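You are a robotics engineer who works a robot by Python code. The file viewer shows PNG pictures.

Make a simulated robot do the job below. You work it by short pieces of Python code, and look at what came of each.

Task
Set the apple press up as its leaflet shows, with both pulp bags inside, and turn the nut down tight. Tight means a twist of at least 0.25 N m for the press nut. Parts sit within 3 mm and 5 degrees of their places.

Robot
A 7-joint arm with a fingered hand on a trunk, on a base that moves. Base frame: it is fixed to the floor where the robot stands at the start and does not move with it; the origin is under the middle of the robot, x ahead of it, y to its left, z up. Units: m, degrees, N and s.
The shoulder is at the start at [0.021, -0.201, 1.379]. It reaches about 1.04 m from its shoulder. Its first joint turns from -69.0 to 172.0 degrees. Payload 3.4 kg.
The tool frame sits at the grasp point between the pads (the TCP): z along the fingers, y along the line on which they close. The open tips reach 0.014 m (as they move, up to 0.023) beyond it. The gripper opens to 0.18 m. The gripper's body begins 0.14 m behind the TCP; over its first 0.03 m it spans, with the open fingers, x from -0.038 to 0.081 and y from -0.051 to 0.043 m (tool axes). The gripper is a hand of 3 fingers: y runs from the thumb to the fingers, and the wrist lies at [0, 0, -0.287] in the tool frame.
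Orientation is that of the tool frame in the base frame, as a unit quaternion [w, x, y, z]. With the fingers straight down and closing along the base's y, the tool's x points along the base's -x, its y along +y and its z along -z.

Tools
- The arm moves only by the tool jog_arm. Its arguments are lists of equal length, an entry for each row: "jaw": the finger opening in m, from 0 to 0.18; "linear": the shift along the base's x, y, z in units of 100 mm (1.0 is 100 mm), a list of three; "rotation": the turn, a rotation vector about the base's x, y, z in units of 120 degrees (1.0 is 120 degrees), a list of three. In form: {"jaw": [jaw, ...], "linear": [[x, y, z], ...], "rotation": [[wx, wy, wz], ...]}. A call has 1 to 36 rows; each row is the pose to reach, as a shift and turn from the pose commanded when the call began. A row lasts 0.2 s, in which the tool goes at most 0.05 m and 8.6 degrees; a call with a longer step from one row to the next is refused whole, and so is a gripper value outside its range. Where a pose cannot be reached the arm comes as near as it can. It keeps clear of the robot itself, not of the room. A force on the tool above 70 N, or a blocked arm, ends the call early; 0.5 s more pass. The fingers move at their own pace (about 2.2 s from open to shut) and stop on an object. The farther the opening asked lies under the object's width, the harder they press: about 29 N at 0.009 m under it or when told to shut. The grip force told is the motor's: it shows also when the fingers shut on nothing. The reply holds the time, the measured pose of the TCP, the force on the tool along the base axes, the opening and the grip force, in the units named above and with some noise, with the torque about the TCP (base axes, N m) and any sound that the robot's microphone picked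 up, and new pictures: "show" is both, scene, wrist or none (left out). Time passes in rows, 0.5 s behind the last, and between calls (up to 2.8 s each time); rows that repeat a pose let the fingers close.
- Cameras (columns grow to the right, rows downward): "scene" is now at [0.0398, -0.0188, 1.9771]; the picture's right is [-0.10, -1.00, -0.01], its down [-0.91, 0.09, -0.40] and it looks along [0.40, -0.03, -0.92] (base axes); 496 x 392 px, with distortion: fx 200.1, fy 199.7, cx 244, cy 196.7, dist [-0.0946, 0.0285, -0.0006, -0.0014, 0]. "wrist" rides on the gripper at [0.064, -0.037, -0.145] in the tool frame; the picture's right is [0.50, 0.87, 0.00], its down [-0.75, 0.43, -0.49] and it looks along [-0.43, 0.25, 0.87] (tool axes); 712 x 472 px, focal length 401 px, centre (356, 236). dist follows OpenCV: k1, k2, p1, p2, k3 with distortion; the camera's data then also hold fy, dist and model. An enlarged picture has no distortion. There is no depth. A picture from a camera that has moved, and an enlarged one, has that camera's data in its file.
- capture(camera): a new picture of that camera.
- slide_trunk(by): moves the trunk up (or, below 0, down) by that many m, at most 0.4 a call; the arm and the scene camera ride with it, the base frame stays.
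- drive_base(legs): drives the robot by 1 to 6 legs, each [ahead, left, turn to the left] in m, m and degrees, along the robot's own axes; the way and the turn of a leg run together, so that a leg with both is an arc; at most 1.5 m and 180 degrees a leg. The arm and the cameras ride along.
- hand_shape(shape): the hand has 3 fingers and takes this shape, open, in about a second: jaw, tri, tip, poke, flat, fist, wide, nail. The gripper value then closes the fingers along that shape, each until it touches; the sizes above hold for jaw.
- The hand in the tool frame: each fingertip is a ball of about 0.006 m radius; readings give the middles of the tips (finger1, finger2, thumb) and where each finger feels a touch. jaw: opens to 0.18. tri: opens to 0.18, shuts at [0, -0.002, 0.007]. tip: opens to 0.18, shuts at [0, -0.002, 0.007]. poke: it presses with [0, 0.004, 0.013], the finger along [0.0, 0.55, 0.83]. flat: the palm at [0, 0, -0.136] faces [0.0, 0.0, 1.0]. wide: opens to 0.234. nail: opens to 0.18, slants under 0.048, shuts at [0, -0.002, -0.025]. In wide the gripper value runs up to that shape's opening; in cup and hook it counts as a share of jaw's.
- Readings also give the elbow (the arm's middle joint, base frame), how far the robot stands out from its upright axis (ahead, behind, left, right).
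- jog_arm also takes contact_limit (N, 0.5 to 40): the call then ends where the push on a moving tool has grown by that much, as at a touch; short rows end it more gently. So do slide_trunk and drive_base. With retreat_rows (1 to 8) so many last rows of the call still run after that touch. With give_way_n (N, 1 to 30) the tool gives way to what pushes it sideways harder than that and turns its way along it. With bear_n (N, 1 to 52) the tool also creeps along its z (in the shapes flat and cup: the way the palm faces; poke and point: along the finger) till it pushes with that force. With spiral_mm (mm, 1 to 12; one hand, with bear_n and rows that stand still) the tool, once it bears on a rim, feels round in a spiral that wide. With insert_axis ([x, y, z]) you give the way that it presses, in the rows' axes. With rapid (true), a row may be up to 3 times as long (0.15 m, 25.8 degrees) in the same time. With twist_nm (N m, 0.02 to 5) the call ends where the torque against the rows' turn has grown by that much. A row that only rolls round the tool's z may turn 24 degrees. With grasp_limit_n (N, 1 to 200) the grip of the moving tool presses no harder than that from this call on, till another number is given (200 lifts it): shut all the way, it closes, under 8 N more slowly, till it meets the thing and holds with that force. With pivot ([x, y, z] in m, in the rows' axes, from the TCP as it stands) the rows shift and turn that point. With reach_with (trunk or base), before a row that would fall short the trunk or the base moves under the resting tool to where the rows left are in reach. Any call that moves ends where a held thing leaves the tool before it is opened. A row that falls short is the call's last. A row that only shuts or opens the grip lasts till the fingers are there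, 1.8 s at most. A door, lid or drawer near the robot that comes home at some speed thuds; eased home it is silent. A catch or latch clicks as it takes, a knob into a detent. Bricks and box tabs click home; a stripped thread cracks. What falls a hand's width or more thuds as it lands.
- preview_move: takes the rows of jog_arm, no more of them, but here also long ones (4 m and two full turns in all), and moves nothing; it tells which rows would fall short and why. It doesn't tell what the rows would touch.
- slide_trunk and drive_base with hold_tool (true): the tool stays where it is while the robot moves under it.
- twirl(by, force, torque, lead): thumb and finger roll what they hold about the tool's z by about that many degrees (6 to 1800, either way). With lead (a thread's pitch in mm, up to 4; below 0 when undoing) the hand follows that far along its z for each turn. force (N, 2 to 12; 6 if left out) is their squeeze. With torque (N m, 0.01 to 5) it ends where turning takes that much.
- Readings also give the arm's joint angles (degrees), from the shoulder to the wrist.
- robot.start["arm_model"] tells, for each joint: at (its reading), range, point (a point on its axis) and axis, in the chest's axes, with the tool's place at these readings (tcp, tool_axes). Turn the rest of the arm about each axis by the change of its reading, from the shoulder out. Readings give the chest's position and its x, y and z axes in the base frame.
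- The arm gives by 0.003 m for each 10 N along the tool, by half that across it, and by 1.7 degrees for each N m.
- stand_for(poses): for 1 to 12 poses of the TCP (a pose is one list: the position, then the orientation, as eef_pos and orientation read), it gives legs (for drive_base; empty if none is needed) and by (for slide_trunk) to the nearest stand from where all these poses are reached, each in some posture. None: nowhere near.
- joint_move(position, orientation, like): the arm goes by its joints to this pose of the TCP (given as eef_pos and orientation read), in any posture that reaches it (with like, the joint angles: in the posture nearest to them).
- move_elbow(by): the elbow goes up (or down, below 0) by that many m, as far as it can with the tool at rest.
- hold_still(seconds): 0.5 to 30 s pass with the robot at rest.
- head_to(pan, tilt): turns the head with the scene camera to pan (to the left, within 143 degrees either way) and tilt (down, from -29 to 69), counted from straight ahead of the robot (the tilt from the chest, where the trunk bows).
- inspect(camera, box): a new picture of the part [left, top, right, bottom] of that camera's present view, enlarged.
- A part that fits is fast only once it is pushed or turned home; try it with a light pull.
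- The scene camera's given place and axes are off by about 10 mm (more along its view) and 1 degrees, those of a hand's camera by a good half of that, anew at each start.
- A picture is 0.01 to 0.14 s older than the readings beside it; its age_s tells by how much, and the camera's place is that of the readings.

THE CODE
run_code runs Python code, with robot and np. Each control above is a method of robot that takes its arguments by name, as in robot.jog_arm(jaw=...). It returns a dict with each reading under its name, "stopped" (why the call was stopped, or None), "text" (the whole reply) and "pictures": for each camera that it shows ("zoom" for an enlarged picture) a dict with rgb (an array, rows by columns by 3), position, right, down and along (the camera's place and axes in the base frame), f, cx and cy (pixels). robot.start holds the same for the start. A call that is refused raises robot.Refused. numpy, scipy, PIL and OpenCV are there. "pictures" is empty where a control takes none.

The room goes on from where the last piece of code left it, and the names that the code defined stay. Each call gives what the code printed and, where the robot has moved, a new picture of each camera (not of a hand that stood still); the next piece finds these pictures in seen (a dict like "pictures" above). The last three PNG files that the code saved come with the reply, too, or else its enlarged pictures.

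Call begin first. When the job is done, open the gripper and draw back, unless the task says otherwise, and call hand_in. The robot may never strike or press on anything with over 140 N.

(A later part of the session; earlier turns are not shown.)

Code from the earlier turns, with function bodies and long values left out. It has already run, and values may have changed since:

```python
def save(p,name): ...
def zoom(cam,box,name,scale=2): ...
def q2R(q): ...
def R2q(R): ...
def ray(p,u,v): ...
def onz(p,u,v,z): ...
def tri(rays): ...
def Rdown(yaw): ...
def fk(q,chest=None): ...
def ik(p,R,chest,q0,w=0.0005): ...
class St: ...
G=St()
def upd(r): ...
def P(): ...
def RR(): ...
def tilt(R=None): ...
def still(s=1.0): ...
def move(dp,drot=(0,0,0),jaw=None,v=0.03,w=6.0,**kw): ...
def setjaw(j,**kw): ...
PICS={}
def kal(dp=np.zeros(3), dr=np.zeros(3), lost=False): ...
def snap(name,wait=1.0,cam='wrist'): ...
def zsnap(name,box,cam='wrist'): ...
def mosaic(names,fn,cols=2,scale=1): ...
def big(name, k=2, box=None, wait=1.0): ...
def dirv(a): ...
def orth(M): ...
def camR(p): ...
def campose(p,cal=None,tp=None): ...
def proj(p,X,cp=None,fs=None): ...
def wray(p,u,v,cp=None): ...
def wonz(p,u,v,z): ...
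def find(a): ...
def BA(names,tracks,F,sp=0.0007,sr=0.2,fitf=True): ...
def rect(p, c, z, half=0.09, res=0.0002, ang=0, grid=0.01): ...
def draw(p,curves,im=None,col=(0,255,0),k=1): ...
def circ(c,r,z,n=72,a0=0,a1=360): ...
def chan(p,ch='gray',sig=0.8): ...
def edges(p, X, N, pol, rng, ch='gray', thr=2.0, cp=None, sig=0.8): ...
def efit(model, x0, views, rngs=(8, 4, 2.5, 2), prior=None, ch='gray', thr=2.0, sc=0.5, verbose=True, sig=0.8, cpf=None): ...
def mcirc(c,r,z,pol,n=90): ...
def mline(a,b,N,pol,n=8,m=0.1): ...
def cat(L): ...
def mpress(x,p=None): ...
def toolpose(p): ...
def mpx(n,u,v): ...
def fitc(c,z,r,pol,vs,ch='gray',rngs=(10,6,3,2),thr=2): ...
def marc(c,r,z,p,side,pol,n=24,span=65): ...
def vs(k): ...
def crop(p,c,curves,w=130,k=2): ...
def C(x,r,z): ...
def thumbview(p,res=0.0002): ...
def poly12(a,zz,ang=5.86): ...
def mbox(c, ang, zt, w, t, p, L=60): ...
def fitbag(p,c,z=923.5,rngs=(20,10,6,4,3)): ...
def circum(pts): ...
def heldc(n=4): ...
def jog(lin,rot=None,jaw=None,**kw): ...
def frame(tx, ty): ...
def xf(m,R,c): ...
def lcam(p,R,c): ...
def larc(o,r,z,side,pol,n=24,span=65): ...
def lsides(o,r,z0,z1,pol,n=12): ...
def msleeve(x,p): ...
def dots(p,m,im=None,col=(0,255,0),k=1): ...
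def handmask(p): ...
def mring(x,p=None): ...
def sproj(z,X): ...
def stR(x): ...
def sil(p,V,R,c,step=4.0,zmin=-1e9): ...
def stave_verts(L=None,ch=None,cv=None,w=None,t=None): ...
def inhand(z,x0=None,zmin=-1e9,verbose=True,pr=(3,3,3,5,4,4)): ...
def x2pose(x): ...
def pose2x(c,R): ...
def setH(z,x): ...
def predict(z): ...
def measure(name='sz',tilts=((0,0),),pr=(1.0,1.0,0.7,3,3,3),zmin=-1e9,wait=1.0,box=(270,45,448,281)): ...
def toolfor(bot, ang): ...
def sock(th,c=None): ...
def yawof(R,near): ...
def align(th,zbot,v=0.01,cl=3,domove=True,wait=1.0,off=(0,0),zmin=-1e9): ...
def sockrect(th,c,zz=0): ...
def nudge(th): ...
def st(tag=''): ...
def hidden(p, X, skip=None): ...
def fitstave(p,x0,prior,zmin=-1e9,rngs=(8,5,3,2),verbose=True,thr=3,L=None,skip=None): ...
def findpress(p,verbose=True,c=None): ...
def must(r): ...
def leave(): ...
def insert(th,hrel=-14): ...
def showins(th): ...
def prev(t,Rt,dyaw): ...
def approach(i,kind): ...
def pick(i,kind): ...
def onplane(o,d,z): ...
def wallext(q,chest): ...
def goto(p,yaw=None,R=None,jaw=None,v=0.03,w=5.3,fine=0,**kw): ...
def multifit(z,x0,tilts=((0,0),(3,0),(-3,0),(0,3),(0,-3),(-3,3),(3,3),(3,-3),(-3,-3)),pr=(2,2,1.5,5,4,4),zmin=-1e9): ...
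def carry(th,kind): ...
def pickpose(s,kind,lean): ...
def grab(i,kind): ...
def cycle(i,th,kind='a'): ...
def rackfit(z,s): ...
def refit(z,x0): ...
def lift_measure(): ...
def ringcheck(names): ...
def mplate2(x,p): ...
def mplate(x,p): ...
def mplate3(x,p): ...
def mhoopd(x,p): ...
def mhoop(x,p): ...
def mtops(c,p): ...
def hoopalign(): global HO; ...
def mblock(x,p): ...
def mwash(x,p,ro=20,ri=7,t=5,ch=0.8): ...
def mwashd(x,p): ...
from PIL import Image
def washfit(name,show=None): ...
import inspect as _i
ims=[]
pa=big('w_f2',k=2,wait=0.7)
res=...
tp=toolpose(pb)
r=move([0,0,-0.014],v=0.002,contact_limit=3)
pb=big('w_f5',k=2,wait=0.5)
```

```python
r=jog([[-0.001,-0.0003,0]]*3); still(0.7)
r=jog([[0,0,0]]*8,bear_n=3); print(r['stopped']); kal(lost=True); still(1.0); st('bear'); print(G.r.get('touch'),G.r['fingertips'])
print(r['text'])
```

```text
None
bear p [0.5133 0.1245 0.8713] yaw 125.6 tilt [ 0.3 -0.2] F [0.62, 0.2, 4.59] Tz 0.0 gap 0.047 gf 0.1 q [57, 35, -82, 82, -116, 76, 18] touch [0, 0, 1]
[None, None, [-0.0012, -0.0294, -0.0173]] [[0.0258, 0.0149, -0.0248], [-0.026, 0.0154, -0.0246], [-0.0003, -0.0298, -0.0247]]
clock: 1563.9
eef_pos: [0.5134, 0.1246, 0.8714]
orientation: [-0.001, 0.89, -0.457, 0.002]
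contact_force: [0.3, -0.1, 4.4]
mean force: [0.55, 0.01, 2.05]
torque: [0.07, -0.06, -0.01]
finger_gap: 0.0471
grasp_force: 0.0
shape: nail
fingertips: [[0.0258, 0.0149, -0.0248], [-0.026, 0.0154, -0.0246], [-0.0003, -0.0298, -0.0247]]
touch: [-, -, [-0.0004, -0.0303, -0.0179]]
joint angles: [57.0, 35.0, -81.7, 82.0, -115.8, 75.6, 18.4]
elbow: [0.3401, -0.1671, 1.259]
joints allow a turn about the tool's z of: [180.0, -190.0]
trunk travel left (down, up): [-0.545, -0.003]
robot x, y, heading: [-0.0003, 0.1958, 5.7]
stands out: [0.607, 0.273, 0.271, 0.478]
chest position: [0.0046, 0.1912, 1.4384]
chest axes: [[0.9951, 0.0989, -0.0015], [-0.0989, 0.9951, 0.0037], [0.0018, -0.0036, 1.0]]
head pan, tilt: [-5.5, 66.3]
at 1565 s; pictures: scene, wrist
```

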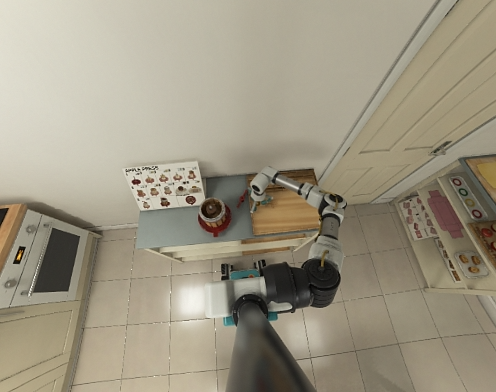

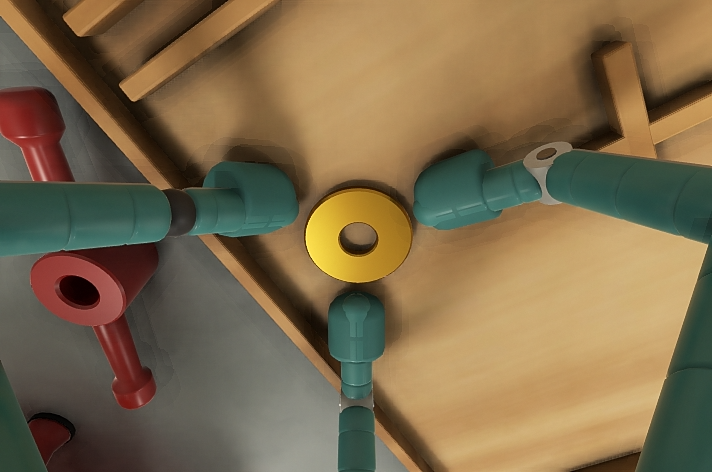

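```python
q=PICS['w_h2']; tp=toolpose(q); print(tp[0])
x=efit(lambda x,q: mwash(np.array([x[0],x[1],x[2],0,0]),q,19.7,7.3,4),np.array([tp[0][0]*1000,tp[0][1]*1000,tp[0][2]*1000-14]),[q],rngs=(6,3,2)); print('held before: tool z',tp[0][2]*1000-x[2])
r=jog([[0,0,0]]*12,jaw=0.0,bear_n=3,grasp_limit_n=5); print(r['stopped']); kal(lost=True); still(1.0); st('shut'); print(G.r.get('touch'),G.r['fingertips'])
pb=big('w_f6',k=2,wait=0.5)
Image.fromarray(pb['rgb']).save('a.png')
```

```text
[0.5363 0.093  0.906 ]
fit [535.5   91.78 889.19] n 74/100 med 0.35 in 0.77
held before: tool z 16.81041368152205
None
shut p [0.5133 0.1253 0.8698] yaw 125.7 tilt [ 0.  -0.2] F [-0.46, -0.46, 3.18] Tz -0.03 gap 0.0331 gf 4.6 q [57, 35, -82, 82, -116, 76, 19] touch [1, 1, 1]
[[0.0166, 0.0089, -0.0214], [-0.0171, 0.0063, -0.02], [-0.0002, -0.0203, -0.0208]] [[0.0199, 0.011, -0.0259], [-0.0191, 0.011, -0.0246], [0.0009, -0.0224, -0.026]]
at 1569 s; pictures: scene, wrist, a.png
```

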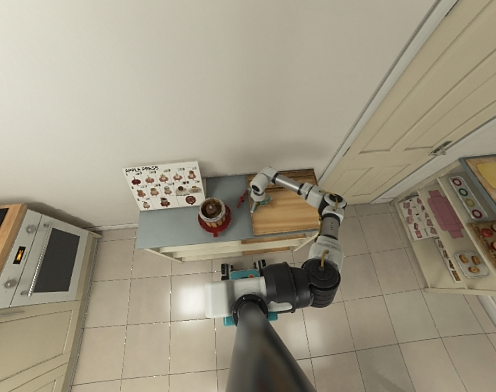

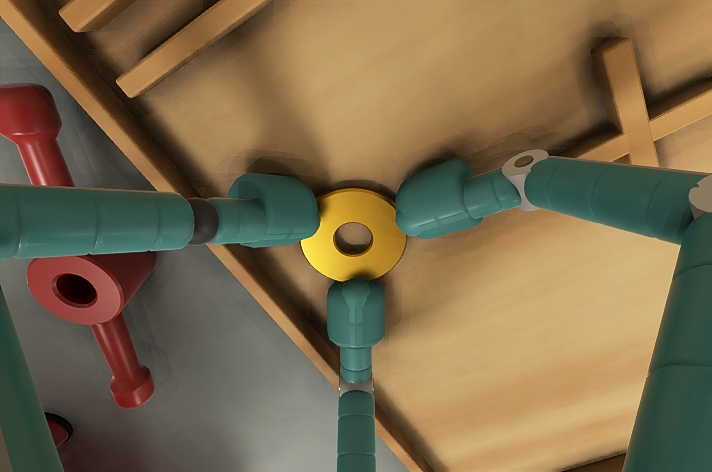

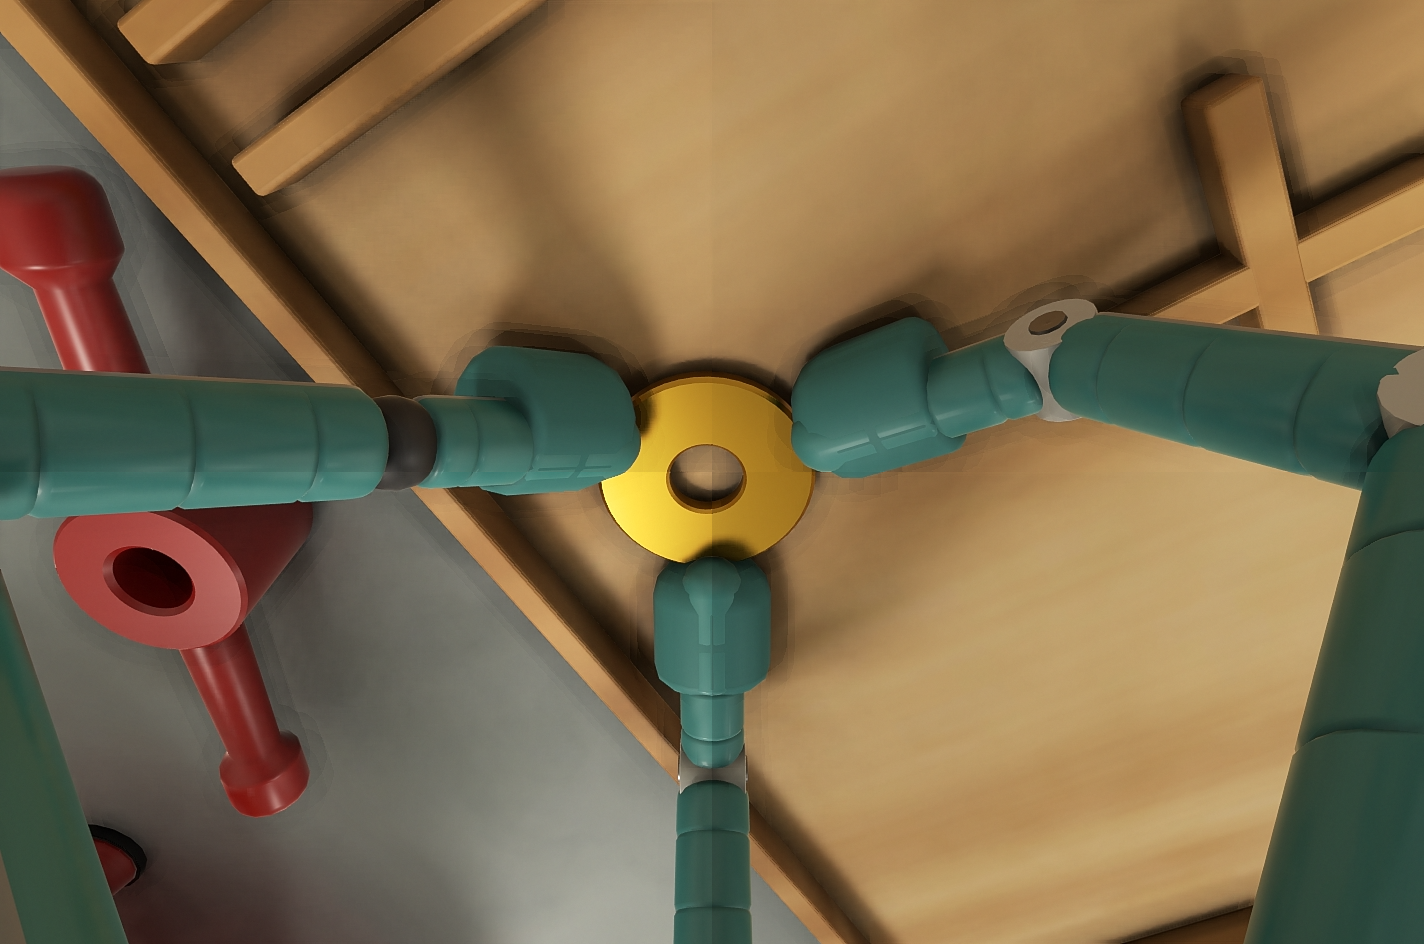

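```python
G.jaw=0.0
r=jog([[0,0,0.004],[0,0,0.008],[0,0,0.008]]); print(r['stopped']); still(1.0); st('lift'); print(G.r.get('touch'),G.r['fingertips'])
def zc(name):
    z=robot.inspect(camera='wrist',box=[276,160,436,320])['pictures']['zoom']; PICS[name]=z; return Image.fromarray(z['rgb']).resize((600,600),Image.LANCZOS)
A=zc('wz1')
rows=[]
for k in range(3):
    rows+=[[0,-0.007,0.018],[0,-0.014,0.0],[0,-0.028,0.012],[0,-0.014,0],[0.012,-0.007,0.016],[0,0,0],[-0.016,-0.01,0.004],[0,0,0]]
r=jog(rows+[[0,0,0]]); print(r['stopped']); still(1.0); st('shaken'); print(G.r.get('touch'),G.r['fingertips'])
B=zc('wz2')
M=Image.new('RGB',(1200,600)); [M.paste(x,(600*i,0)) for i,x in enumerate((A,B))]; M.save('b.png')
```

```text
None
lift p [0.5146 0.1254 0.8781] yaw 125.7 tilt [ 0.1 -0.3] F [-0.42, 0.14, -0.34] Tz 0.0 gap 0.0327 gf 3.8 q [58, 35, -82, 83, -116, 77, 19] touch [1, 1, 1]
[[0.0169, 0.009, -0.019], [-0.0169, 0.005, -0.0179], [-0.003, -0.0216, -0.0184]] [[0.0206, 0.0121, -0.025], [-0.0187, 0.0096, -0.0248], [0.0009, -0.0224, -0.026]]
None
shaken p [0.5145 0.125  0.8768] yaw 125.6 tilt [-0.1 -0.4] F [-0.04, -0.02, -0.51] Tz -0.03 gap 0.0327 gf 5.4 q [57, 35, -81, 83, -116, 77, 19] touch [1, 1, 1]
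[[0.0166, 0.0083, -0.0202], [-0.0177, 0.0046, -0.0191], [-0.0037, -0.0219, -0.0193]] [[0.0196, 0.0104, -0.0243], [-0.0187, 0.0096, -0.0248], [0.0009, -0.0224, -0.026]]
at 1578 s; pictures: scene, wrist, b.png
```

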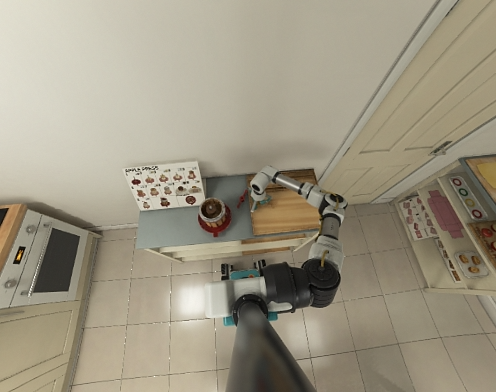

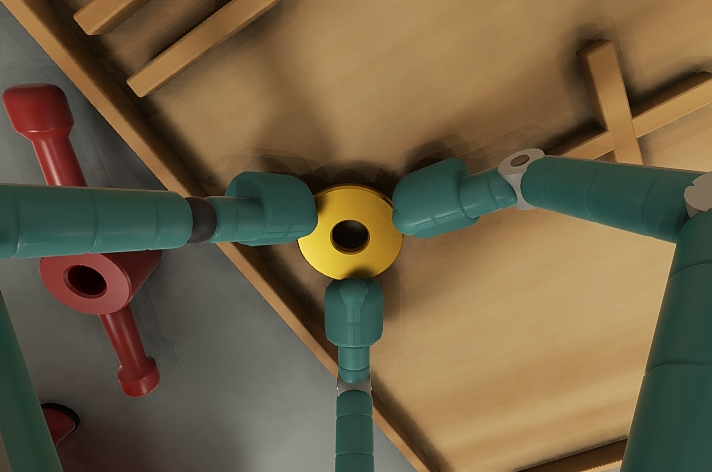

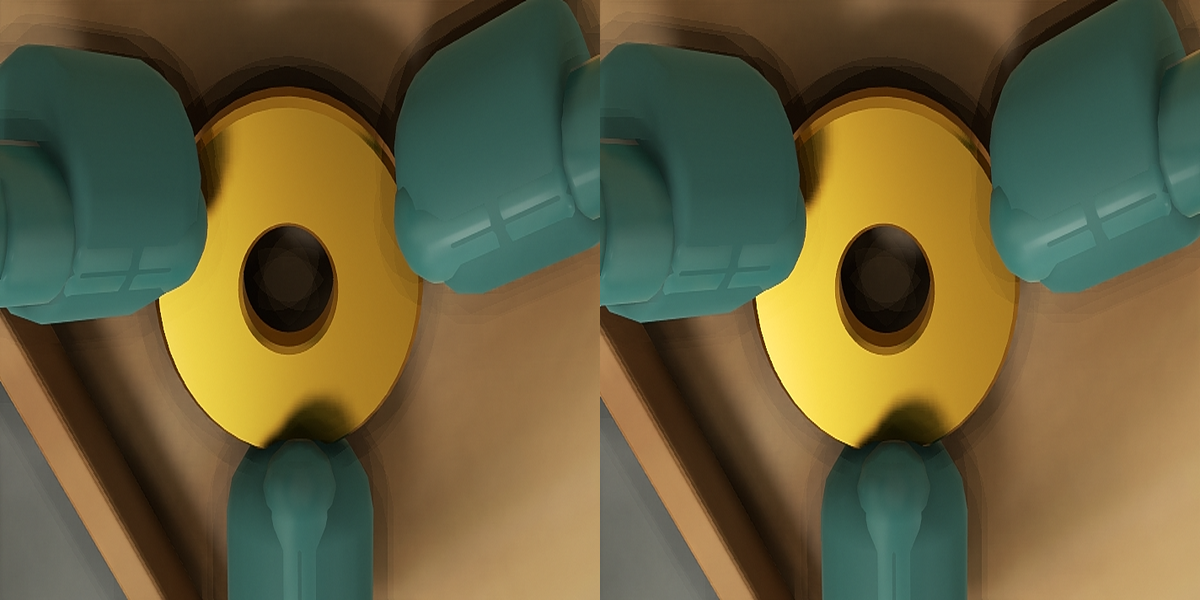

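```python
def wtool(q,z0=-17):
    tp=toolpose(q)
    x=efit(lambda x,q: mwash(x,q,19.7,7.3,4),np.array([tp[0][0]*1000,tp[0][1]*1000,tp[0][2]*1000-z0,0,0]),[q],rngs=(8,4,3,2),verbose=False)
    print('in tool',np.round(tp[1].T@(x[:3]-tp[0]*1000),2),'tilt',np.round(x[3:],1)); return x
wtool(PICS['w_f5']); wtool(PICS['w_f6'])
q=big('w_g1',k=2,wait=0.5); wtool(q)
A=zc('wz3')
for k in range(2):
    move([0.03,-0.04,0.01],v=0.012); move([-0.03,0.04,-0.01],v=0.012)
still(10); st('later'); print(G.r.get('touch'),G.r['fingertips'])
q=big('w_g2',k=2,wait=0.5); wtool(q)
B=zc('wz4')
M=Image.new('RGB',(1200,600)); [M.paste(x,(600*i,0)) for i,x in enumerate((A,B))]; M.save('b.png')
```

```text
in tool [ -0.6    1.71 -14.46] tilt [ 1.  -0.6]
in tool [ -1.59  -0.36 -16.94] tilt [ 0.5 -0.6]
in tool [ -1.8   -1.69 -16.  ] tilt [1.9 0.1]
later p [0.5132 0.1253 0.8774] yaw 125.7 tilt [ 0.1 -0.3] F [-0.04, -0.05, -0.11] Tz 0.02 gap 0.0002 gf 5.1 q [57, 35, -81, 83, -116, 77, 19]  
None [[0.0051, 0.0031, -0.026], [-0.0049, 0.0014, -0.025], [-0.0002, -0.0052, -0.0252]]
in tool [  6.29  -4.3  -28.22] tilt [9.3 3.2]
at 1596 s; pictures: scene, wrist, b.png
```

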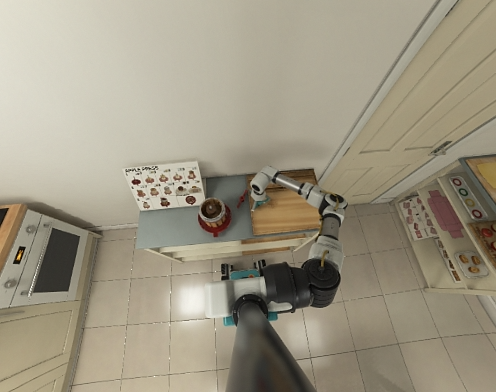

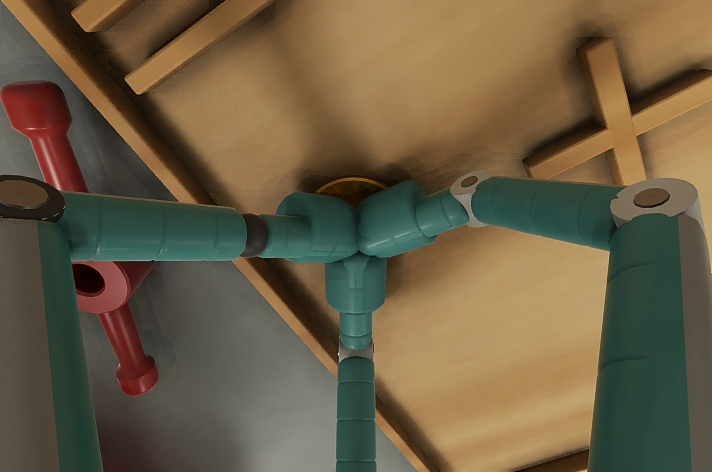

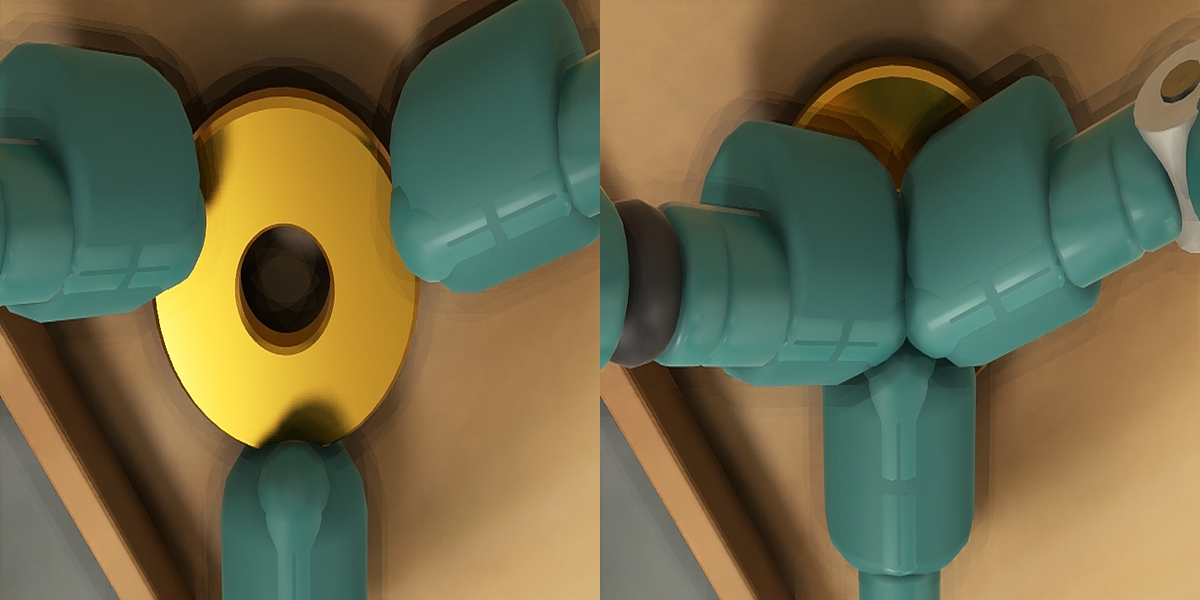

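```python
move([0,0,0.012],v=0.006); setjaw(0.047,grasp_limit_n=5); still(1.0); st('open')
q=big('w_i1',k=2,wait=0.5)
xwf=efit(lambda x,q: mwash(np.array([x[0],x[1],x[2],0,0]),q,19.7,7.3,4),np.array([514,125,888.3]),[q],rngs=(12,6,3,2))
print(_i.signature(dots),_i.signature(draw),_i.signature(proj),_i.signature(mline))
from PIL import ImageDraw
def crosspts(c,z,a=5.9,L=30,w=4):
    u=np.array([np.cos(np.radians(a)),np.sin(np.radians(a))]);v=np.array([-u[1],u[0]])
    pts=[(L,w),(w,w),(w,L),(-w,L),(-w,w),(-L,w),(-L,-w),(-w,-w),(-w,-L),(w,-L),(w,-w),(L,-w),(L,w)]
    return np.array([[*(np.array(c)+i*u+j*v),z] for i,j in pts])/1000
ims=[]
for nm in ('w_f2','w_h3','w_f1'):
    p=PICS[nm]; im=Image.fromarray(p['rgb']); d=ImageDraw.Draw(im)
    uv=np.array([proj(p,x) for x in crosspts((514,32),893)]).reshape(-1,2)
    d.line([tuple(a) for a in uv],fill=(0,0,255),width=1)
    c=uv.mean(0).astype(int); ims.append(im.crop((c[0]-150,c[1]-150,c[0]+150,c[1]+150)).resize((600,600),Image.LANCZOS))
M=Image.new('RGB',(1800,600)); [M.paste(x,(600*i,0)) for i,x in enumerate(ims)]; M.save('b.png')
```

```text
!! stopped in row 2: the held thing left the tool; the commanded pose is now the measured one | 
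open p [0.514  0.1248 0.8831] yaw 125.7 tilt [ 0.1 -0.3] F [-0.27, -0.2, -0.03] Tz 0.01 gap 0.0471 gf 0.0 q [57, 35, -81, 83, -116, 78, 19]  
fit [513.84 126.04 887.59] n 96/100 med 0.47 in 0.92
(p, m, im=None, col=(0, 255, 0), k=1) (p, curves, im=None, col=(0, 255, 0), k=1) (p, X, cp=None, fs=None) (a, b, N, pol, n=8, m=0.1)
at 1600 s; pictures: scene, wrist, b.png
```

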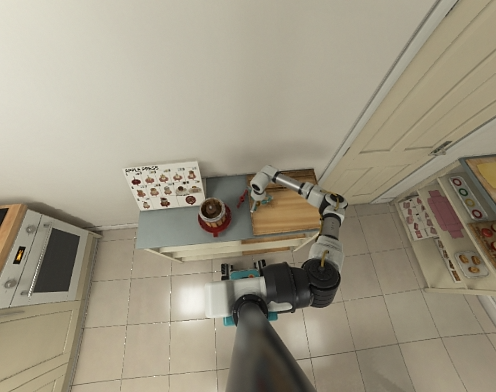

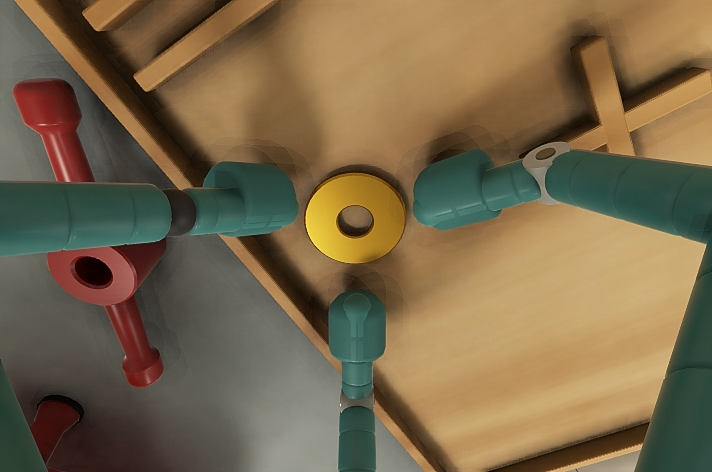

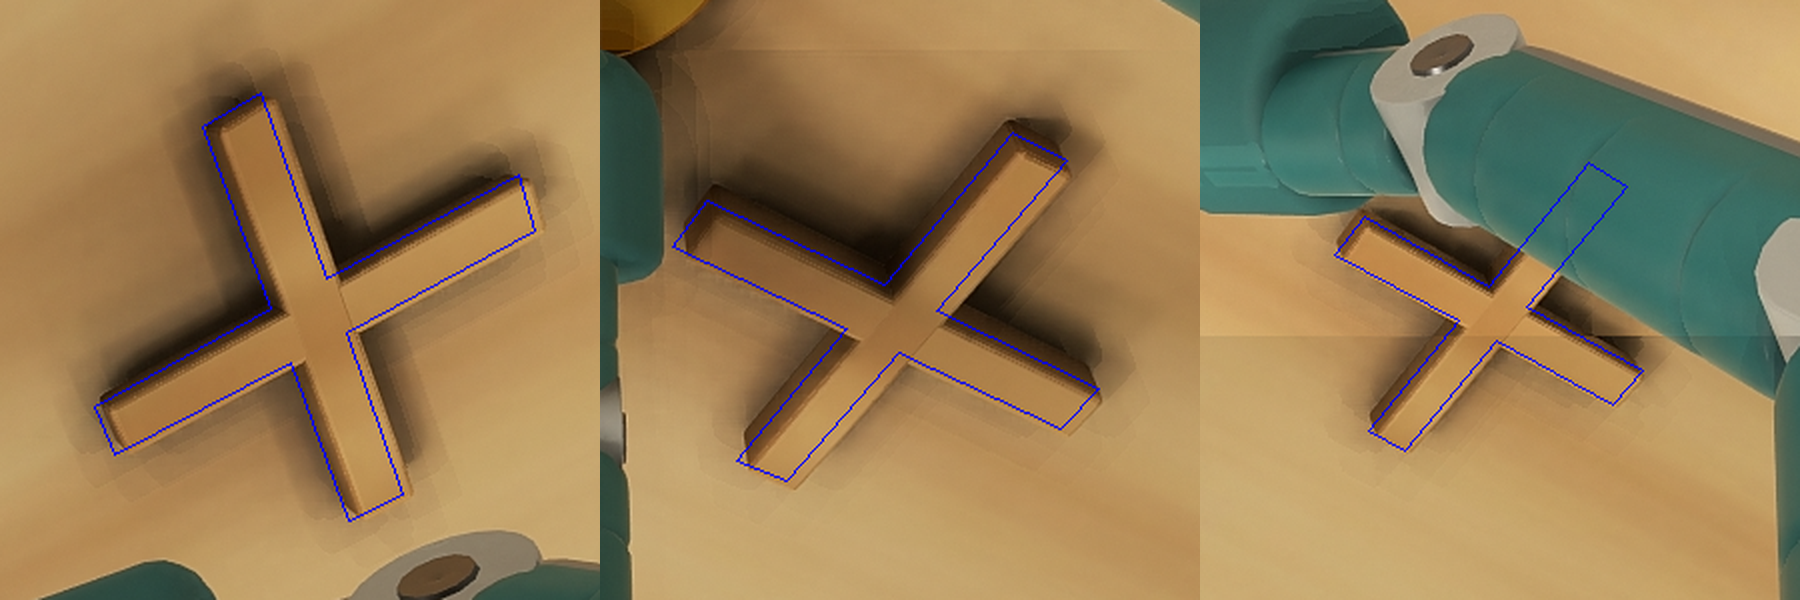

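```python
must(goto([0.5140,0.1258,0.875],yaw=125.9,v=0.004))
r=move([0,0,-0.007],v=0.002,contact_limit=3)
r=jog([[0,0,0]]*8,bear_n=4); kal(lost=True); st('bear'); print(G.r.get('touch'))
r=jog([[0,0,0]]*10,jaw=0.0,bear_n=4,grasp_limit_n=5); print(r['stopped']); kal(lost=True); G.jaw=0.0; st('shut'); print(G.r.get('touch'),G.r['fingertips'])
z0=P()[2]
assert G.r['finger_gap']>0.03
must(jog([[0,0,0.005],[0,0,0.010],[0,0,0.014]]))
must(goto([0.5214,0.0398,z0+0.0135],yaw=140.9,v=0.012)); st('over')
r=move([0,0,-0.008],v=0.002,contact_limit=2); st('set'); print(G.r.get('touch'),G.r['fingertips'])
q=big('w_i2',k=2,wait=0.5); Image.fromarray(q['rgb']).save('a.png'); st('set')
```

```text
bear p [0.5156 0.1259 0.8706] yaw 125.6 tilt [ 0.3 -0.2] F [0.13, -0.7, 3.68] Tz 0.01 gap 0.0461 gf 0.1 q [56, 35, -81, 82, -116, 76, 18] touch [0, 0, 1]
[None, None, [-0.0015, -0.0297, -0.017]]
None
shut p [0.5135 0.1256 0.8709] yaw 125.7 tilt [ 0.2 -0.1] F [-0.76, -0.11, 3.8] Tz 0.0 gap 0.0326 gf 4.8 q [56, 35, -81, 82, -116, 76, 18] touch [1, 1, 1]
[[0.0172, 0.0079, -0.0198], [-0.0173, 0.0069, -0.02], [-0.0017, -0.0184, -0.0211]] [[0.0195, 0.0102, -0.0242], [-0.0198, 0.0111, -0.024], [0.0, -0.0205, -0.0264]]
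over p [0.5214 0.0404 0.883 ] yaw 140.8 tilt [-0.3  0.2] F [-0.6, 1.0, -0.6] Tz 0.0 gap 0.0323 gf 5.2 q [57, 45, -81, 85, -112, 74, -4] touch [1, 1, 1]
  !! stopped in row 7: the force on the tool changed by as much as was asked; the commanded pose now lies on the row's line, as far along as the tool got | 
set p [0.5203 0.0403 0.8794] yaw 140.8 tilt [-0.3  0.2] F [-0.3, 0.5, -0.3] Tz -0.01 gap 0.0325 gf 5.2 q [57, 45, -81, 84, -112, 74, -4] touch [1, 1, 1]
[[0.0173, 0.0071, -0.0182], [-0.0183, 0.0056, -0.0192], [-0.0027, -0.0205, -0.0183]] [[0.0191, 0.0107, -0.0251], [-0.019, 0.0102, -0.0252], [-0.0003, -0.0218, -0.0258]]
set p [0.5203 0.0386 0.8815] yaw 140.8 tilt [-0.3  0.2] F [0.03, -0.32, 0.15] Tz -0.01 gap 0.0325 gf 5.1 q [57, 45, -81, 85, -112, 74, -4] touch [1, 1, 1]
at 1614 s; pictures: scene, wrist, a.png
```

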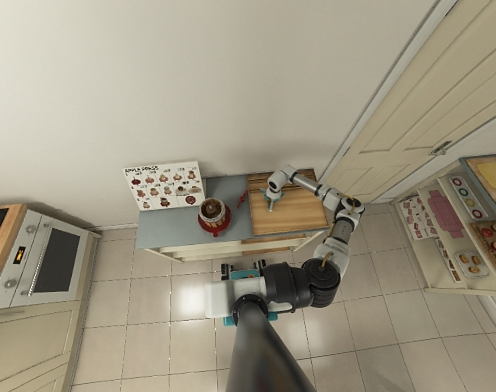

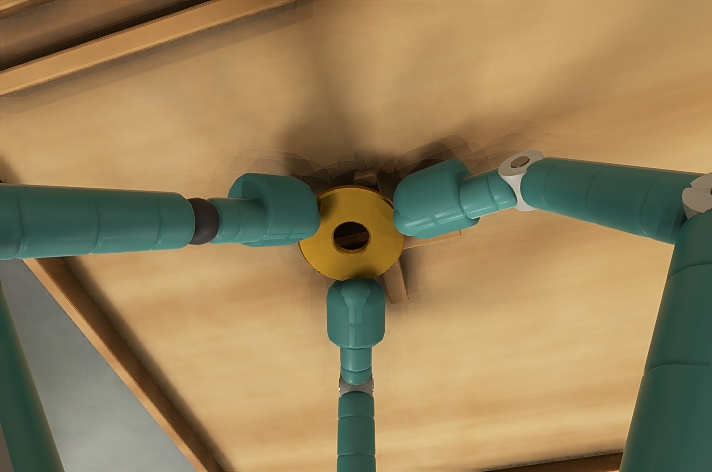

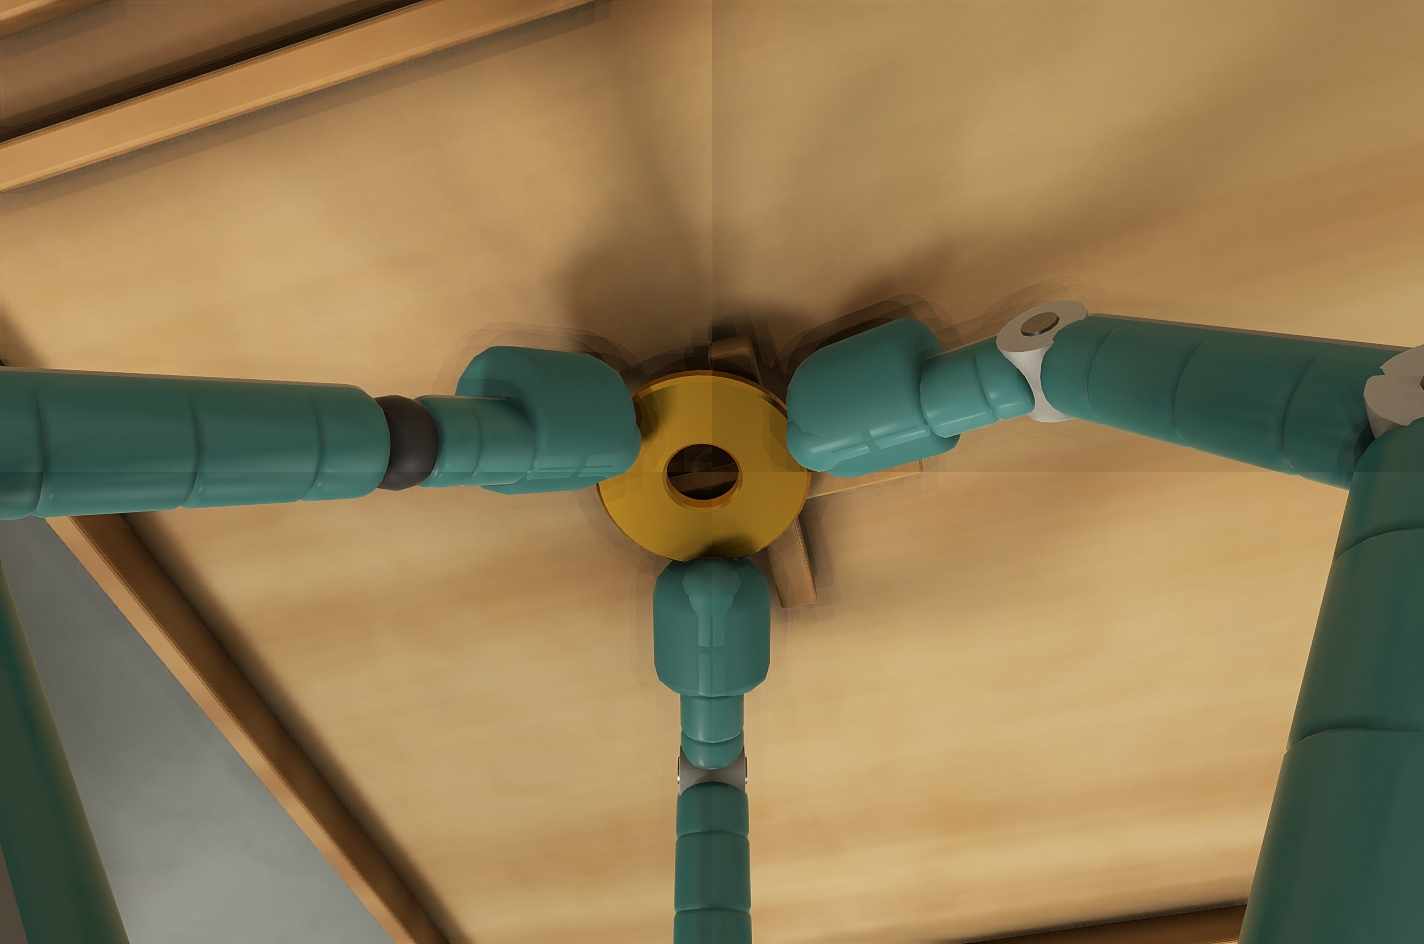

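```python
r=setjaw(0.046); still(0.7); st('open')
r=move([0,0,0.05],v=0.01); 
if r['stopped']: r=goto([P()[0],P()[1],0.931],yaw=140.9,v=0.01)
st('up')
r=upd(robot.hand_shape(shape='tip')); G.jaw=0.18
setjaw(0.052); still(1.0); st('tip')
q=big('w_j1',k=2,wait=0.5); Image.fromarray(q['rgb']).save('a.png')
xwc=efit(lambda x,q: mwash(x,q,19.7,7.3,4),np.array([521.5,40,896.3,0,0]),[q],rngs=(12,6,3,2)); print(xwc)
```

```text
open p [0.5203 0.0387 0.8818] yaw 140.8 tilt [-0.3  0.2] F [0.05, -0.06, 0.23] Tz -0.04 gap 0.0456 gf 0.0 q [57, 45, -81, 85, -112, 74, -4]  
up p [0.5222 0.0395 0.9309] yaw 140.7 tilt [-0.2  0.3] F [0.5, -0.1, 0.0] Tz 0.0 gap 0.0456 gf 0.1 q [60, 47, -79, 89, -110, 78, -3]  
tip p [0.5221 0.0394 0.931 ] yaw 140.8 tilt [-0.4  0.3] F [0.13, -0.16, -0.06] Tz 0.0 gap 0.0509 gf 0.1 q [60, 47, -79, 89, -110, 78, -3]  
fit [521.13  41.32 895.83   0.1    2.03] n 95/100 med 0.41 in 0.78
[521.1301  41.3229 895.8305   0.1038   2.0251]
at 1623 s; pictures: scene, wrist, a.png
```

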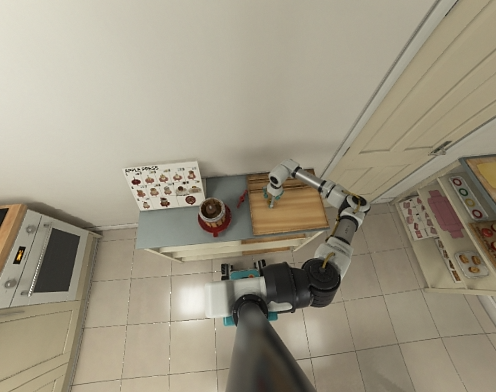

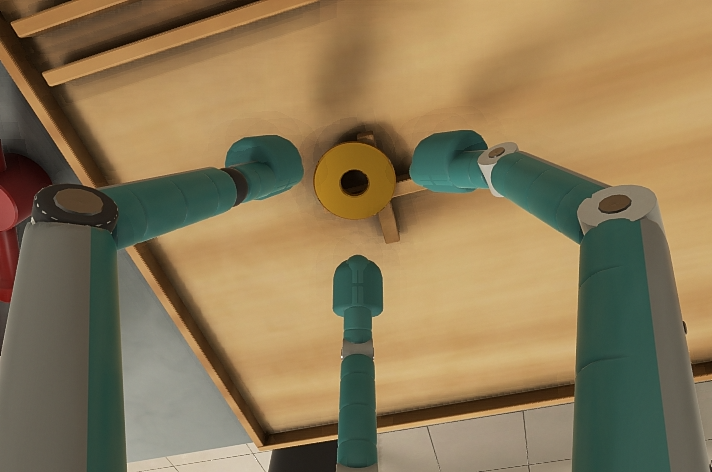

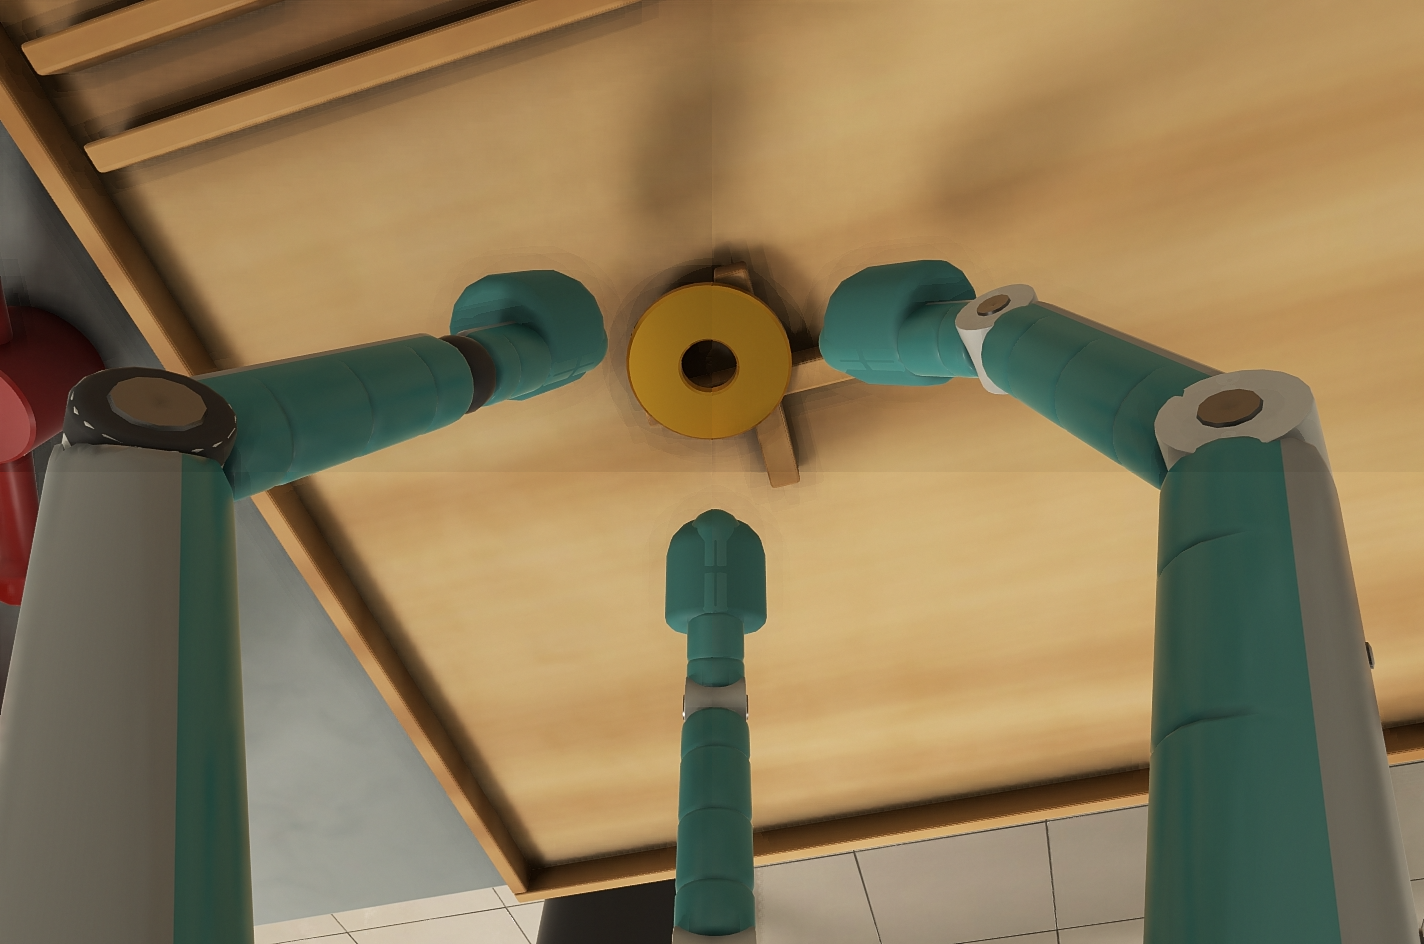

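```python
setjaw(0.048)
must(goto([0.5212,0.0410,0.918],yaw=140.9,v=0.004)); still(0.7)
r=move([0,0,-0.018],v=0.002,contact_limit=2.5); still(0.7); st('down'); print(G.r.get('touch'),G.r['fingertips'])
q=big('w_j2',k=2,wait=0.5); wtool(q,8); Image.fromarray(q['rgb']).save('a.png')
```

```text
down p [0.5205 0.0396 0.9036] yaw 141.2 tilt [ 0.2 -0.2] F [-0.28, -0.42, 2.12] Tz 0.01 gap 0.0481 gf 0.2 q [58, 46, -80, 87, -112, 76, -3] touch [1, 1, 1]
[[0.0274, 0.0145, 0.0138], [-0.0279, 0.0136, 0.0151], [-0.0022, -0.0323, 0.0147]] [[0.027, 0.0147, 0.0068], [-0.0255, 0.015, 0.0067], [0.0003, -0.0299, 0.0062]]
in tool [ 0.22 -0.72  5.31] tilt [-1.4  1.4]
at 1630 s; pictures: scene, wrist, a.png
```

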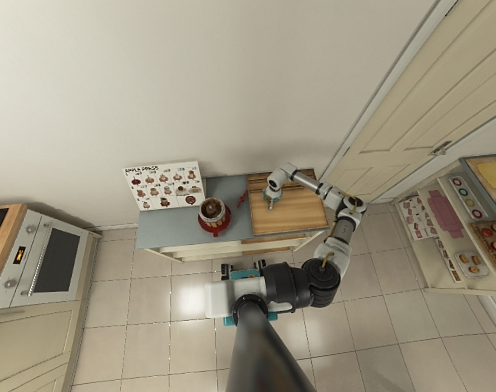

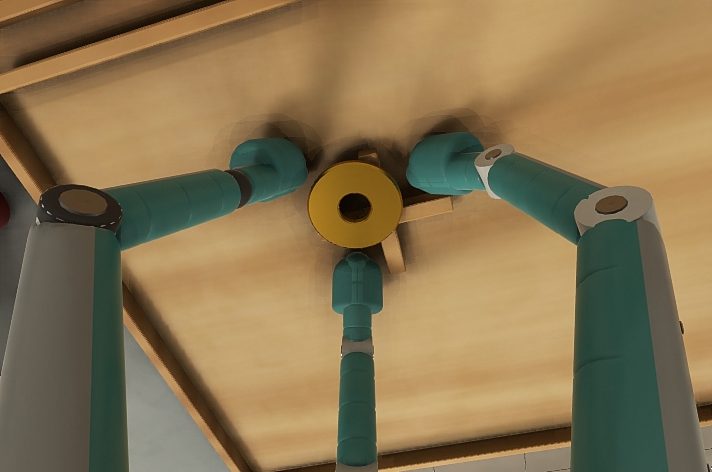

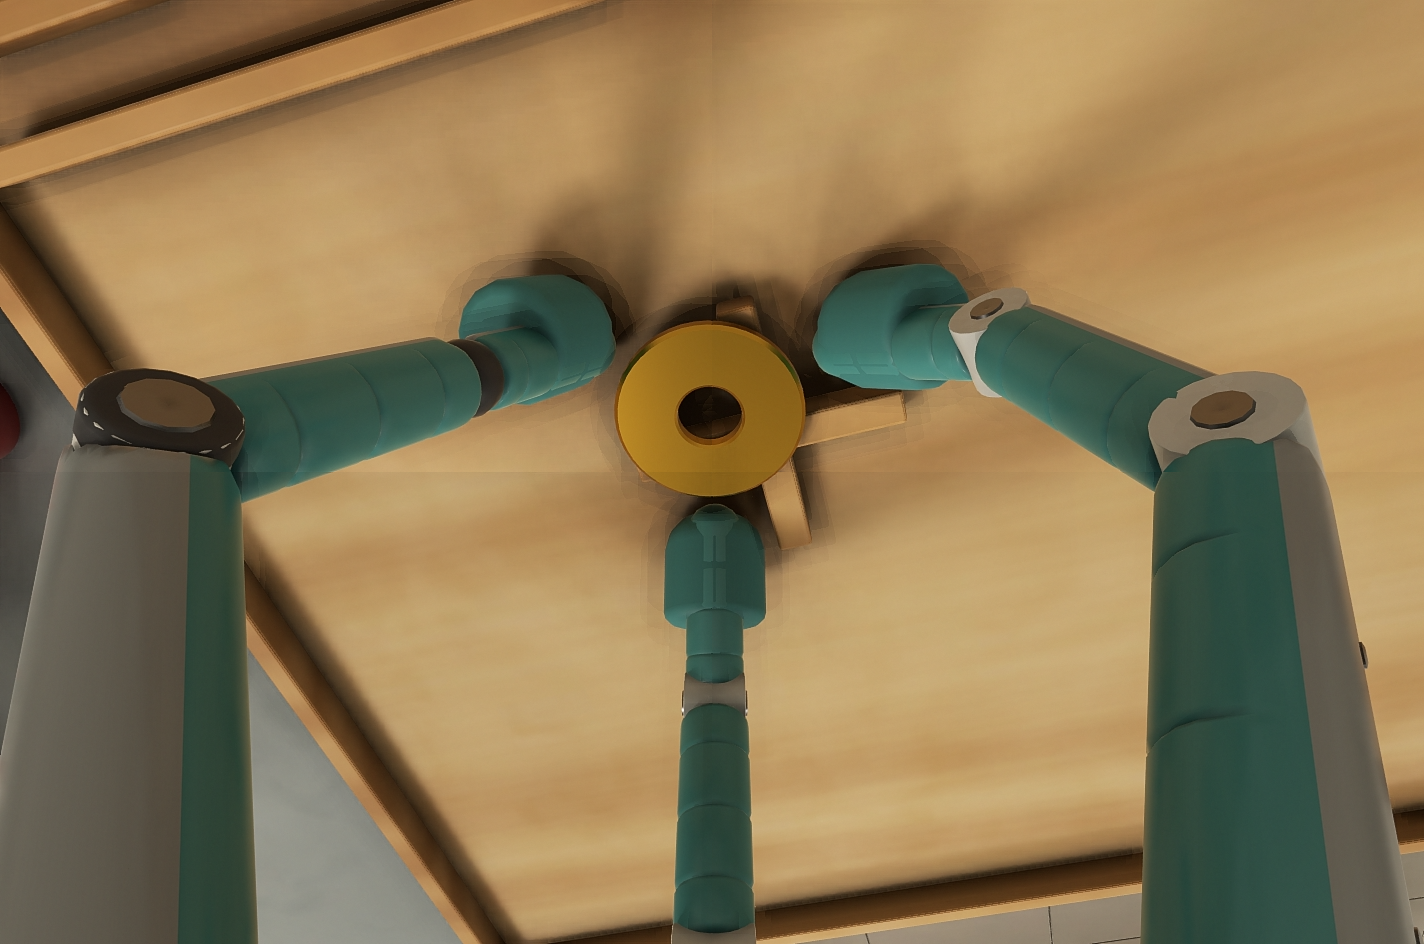

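```python
r=setjaw(0.028,grasp_limit_n=7); still(1.0); st('shut'); print(G.r.get('touch'),G.r['fingertips'])
q=big('w_j3',k=2,wait=0.5); wtool(q,6)
r=jog([[0,0,0.002],[0,0,0.004],[0,0,0.005]]); still(1.0); st('lift'); print(G.r.get('touch'),G.r['fingertips'])
q=big('w_j4',k=2,wait=0.5); wtool(q,6)
A=zc('wz5')
rows=[]
for k in range(3):
    rows+=[[0,0.007,0.018],[0,0.014,0.002],[0,0.028,0.012],[0,0.014,0.002],[0.012,0.007,0.016],[0,0,0.002],[-0.016,0.01,0.004],[0,0,0]]
r=jog(rows+[[0,0,0]]); print(r['stopped']); still(25); st('25'); print(G.r.get('touch'),G.r['fingertips'])
q=big('w_j5',k=2,wait=0.5); wtool(q,6)
r=jog(rows+[[0,0,0]]); print(r['stopped']); still(25); st('50'); print(G.r.get('touch'),G.r['fingertips'])
q=big('w_j6',k=2,wait=0.5); wtool(q,6)
B=zc('wz6')
M=Image.new('RGB',(1200,600)); [M.paste(x,(600*i,0)) for i,x in enumerate((A,B))]; M.save('b.png')
```

```text
shut p [0.5212 0.0399 0.9021] yaw 141.2 tilt [ 0.1 -0.3] F [-0.58, -2.05, 0.84] Tz 0.01 gap 0.0306 gf 2.9 q [58, 46, -80, 87, -112, 76, -3] touch [1, 0, 0]
[[0.0145, 0.0077, 0.0075], None, None] [[0.0163, 0.0105, 0.0069], [-0.0186, 0.0105, 0.0064], [0.0002, -0.0191, 0.006]]
in tool [ 2.57 -0.72 -2.04] tilt [-12.3  -9.3]
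lift p [0.5213 0.0396 0.9077] yaw 141.2 tilt [ 0.1 -0.3] F [-0.18, -0.56, 0.09] Tz 0.02 gap 0.0275 gf 1.3 q [59, 46, -80, 88, -112, 76, -3] touch [1, 1, 0]
[[0.0132, 0.007, 0.0089], [-0.0133, 0.0055, 0.0075], None] [[0.0147, 0.0091, 0.0071], [-0.0179, 0.0099, 0.0066], [0.0005, -0.0175, 0.0063]]
in tool [ 1.81 -1.36  3.24] tilt [ 6.2 -7.6]
  !! stopped in row 4: the held thing left the tool; the commanded pose is now the measured one | 
stopped in row 4: the held thing left the tool; the commanded pose is now the measured one
25 p [0.5216 0.0494 0.9186] yaw 141.4 tilt [ 0.1 -0.3] F [-0.01, 0.04, -0.01] Tz -0.02 gap 0.0289 gf 0.0 q [60, 46, -80, 88, -112, 78, -2]  
None [[0.018, 0.01, 0.0066], [-0.0171, 0.0097, 0.0068], [-0.0003, -0.0202, 0.007]]
in tool [ 1.35 -1.2   2.28] tilt [-3.7  4.7]
None
50 p [0.5219 0.0497 0.9206] yaw 141.4 tilt [ 0.3 -0.2] F [0.01, -0.05, 0.0] Tz -0.03 gap 0.0289 gf 0.1 q [59, 45, -79, 88, -112, 78, -2]  
None [[0.018, 0.01, 0.0066], [-0.0171, 0.0097, 0.0068], [-0.0003, -0.0202, 0.007]]
in tool [ 2.14 -1.48 -0.54] tilt [10.2 -0.2]
at 1693 s; pictures: scene, wrist, b.png
```

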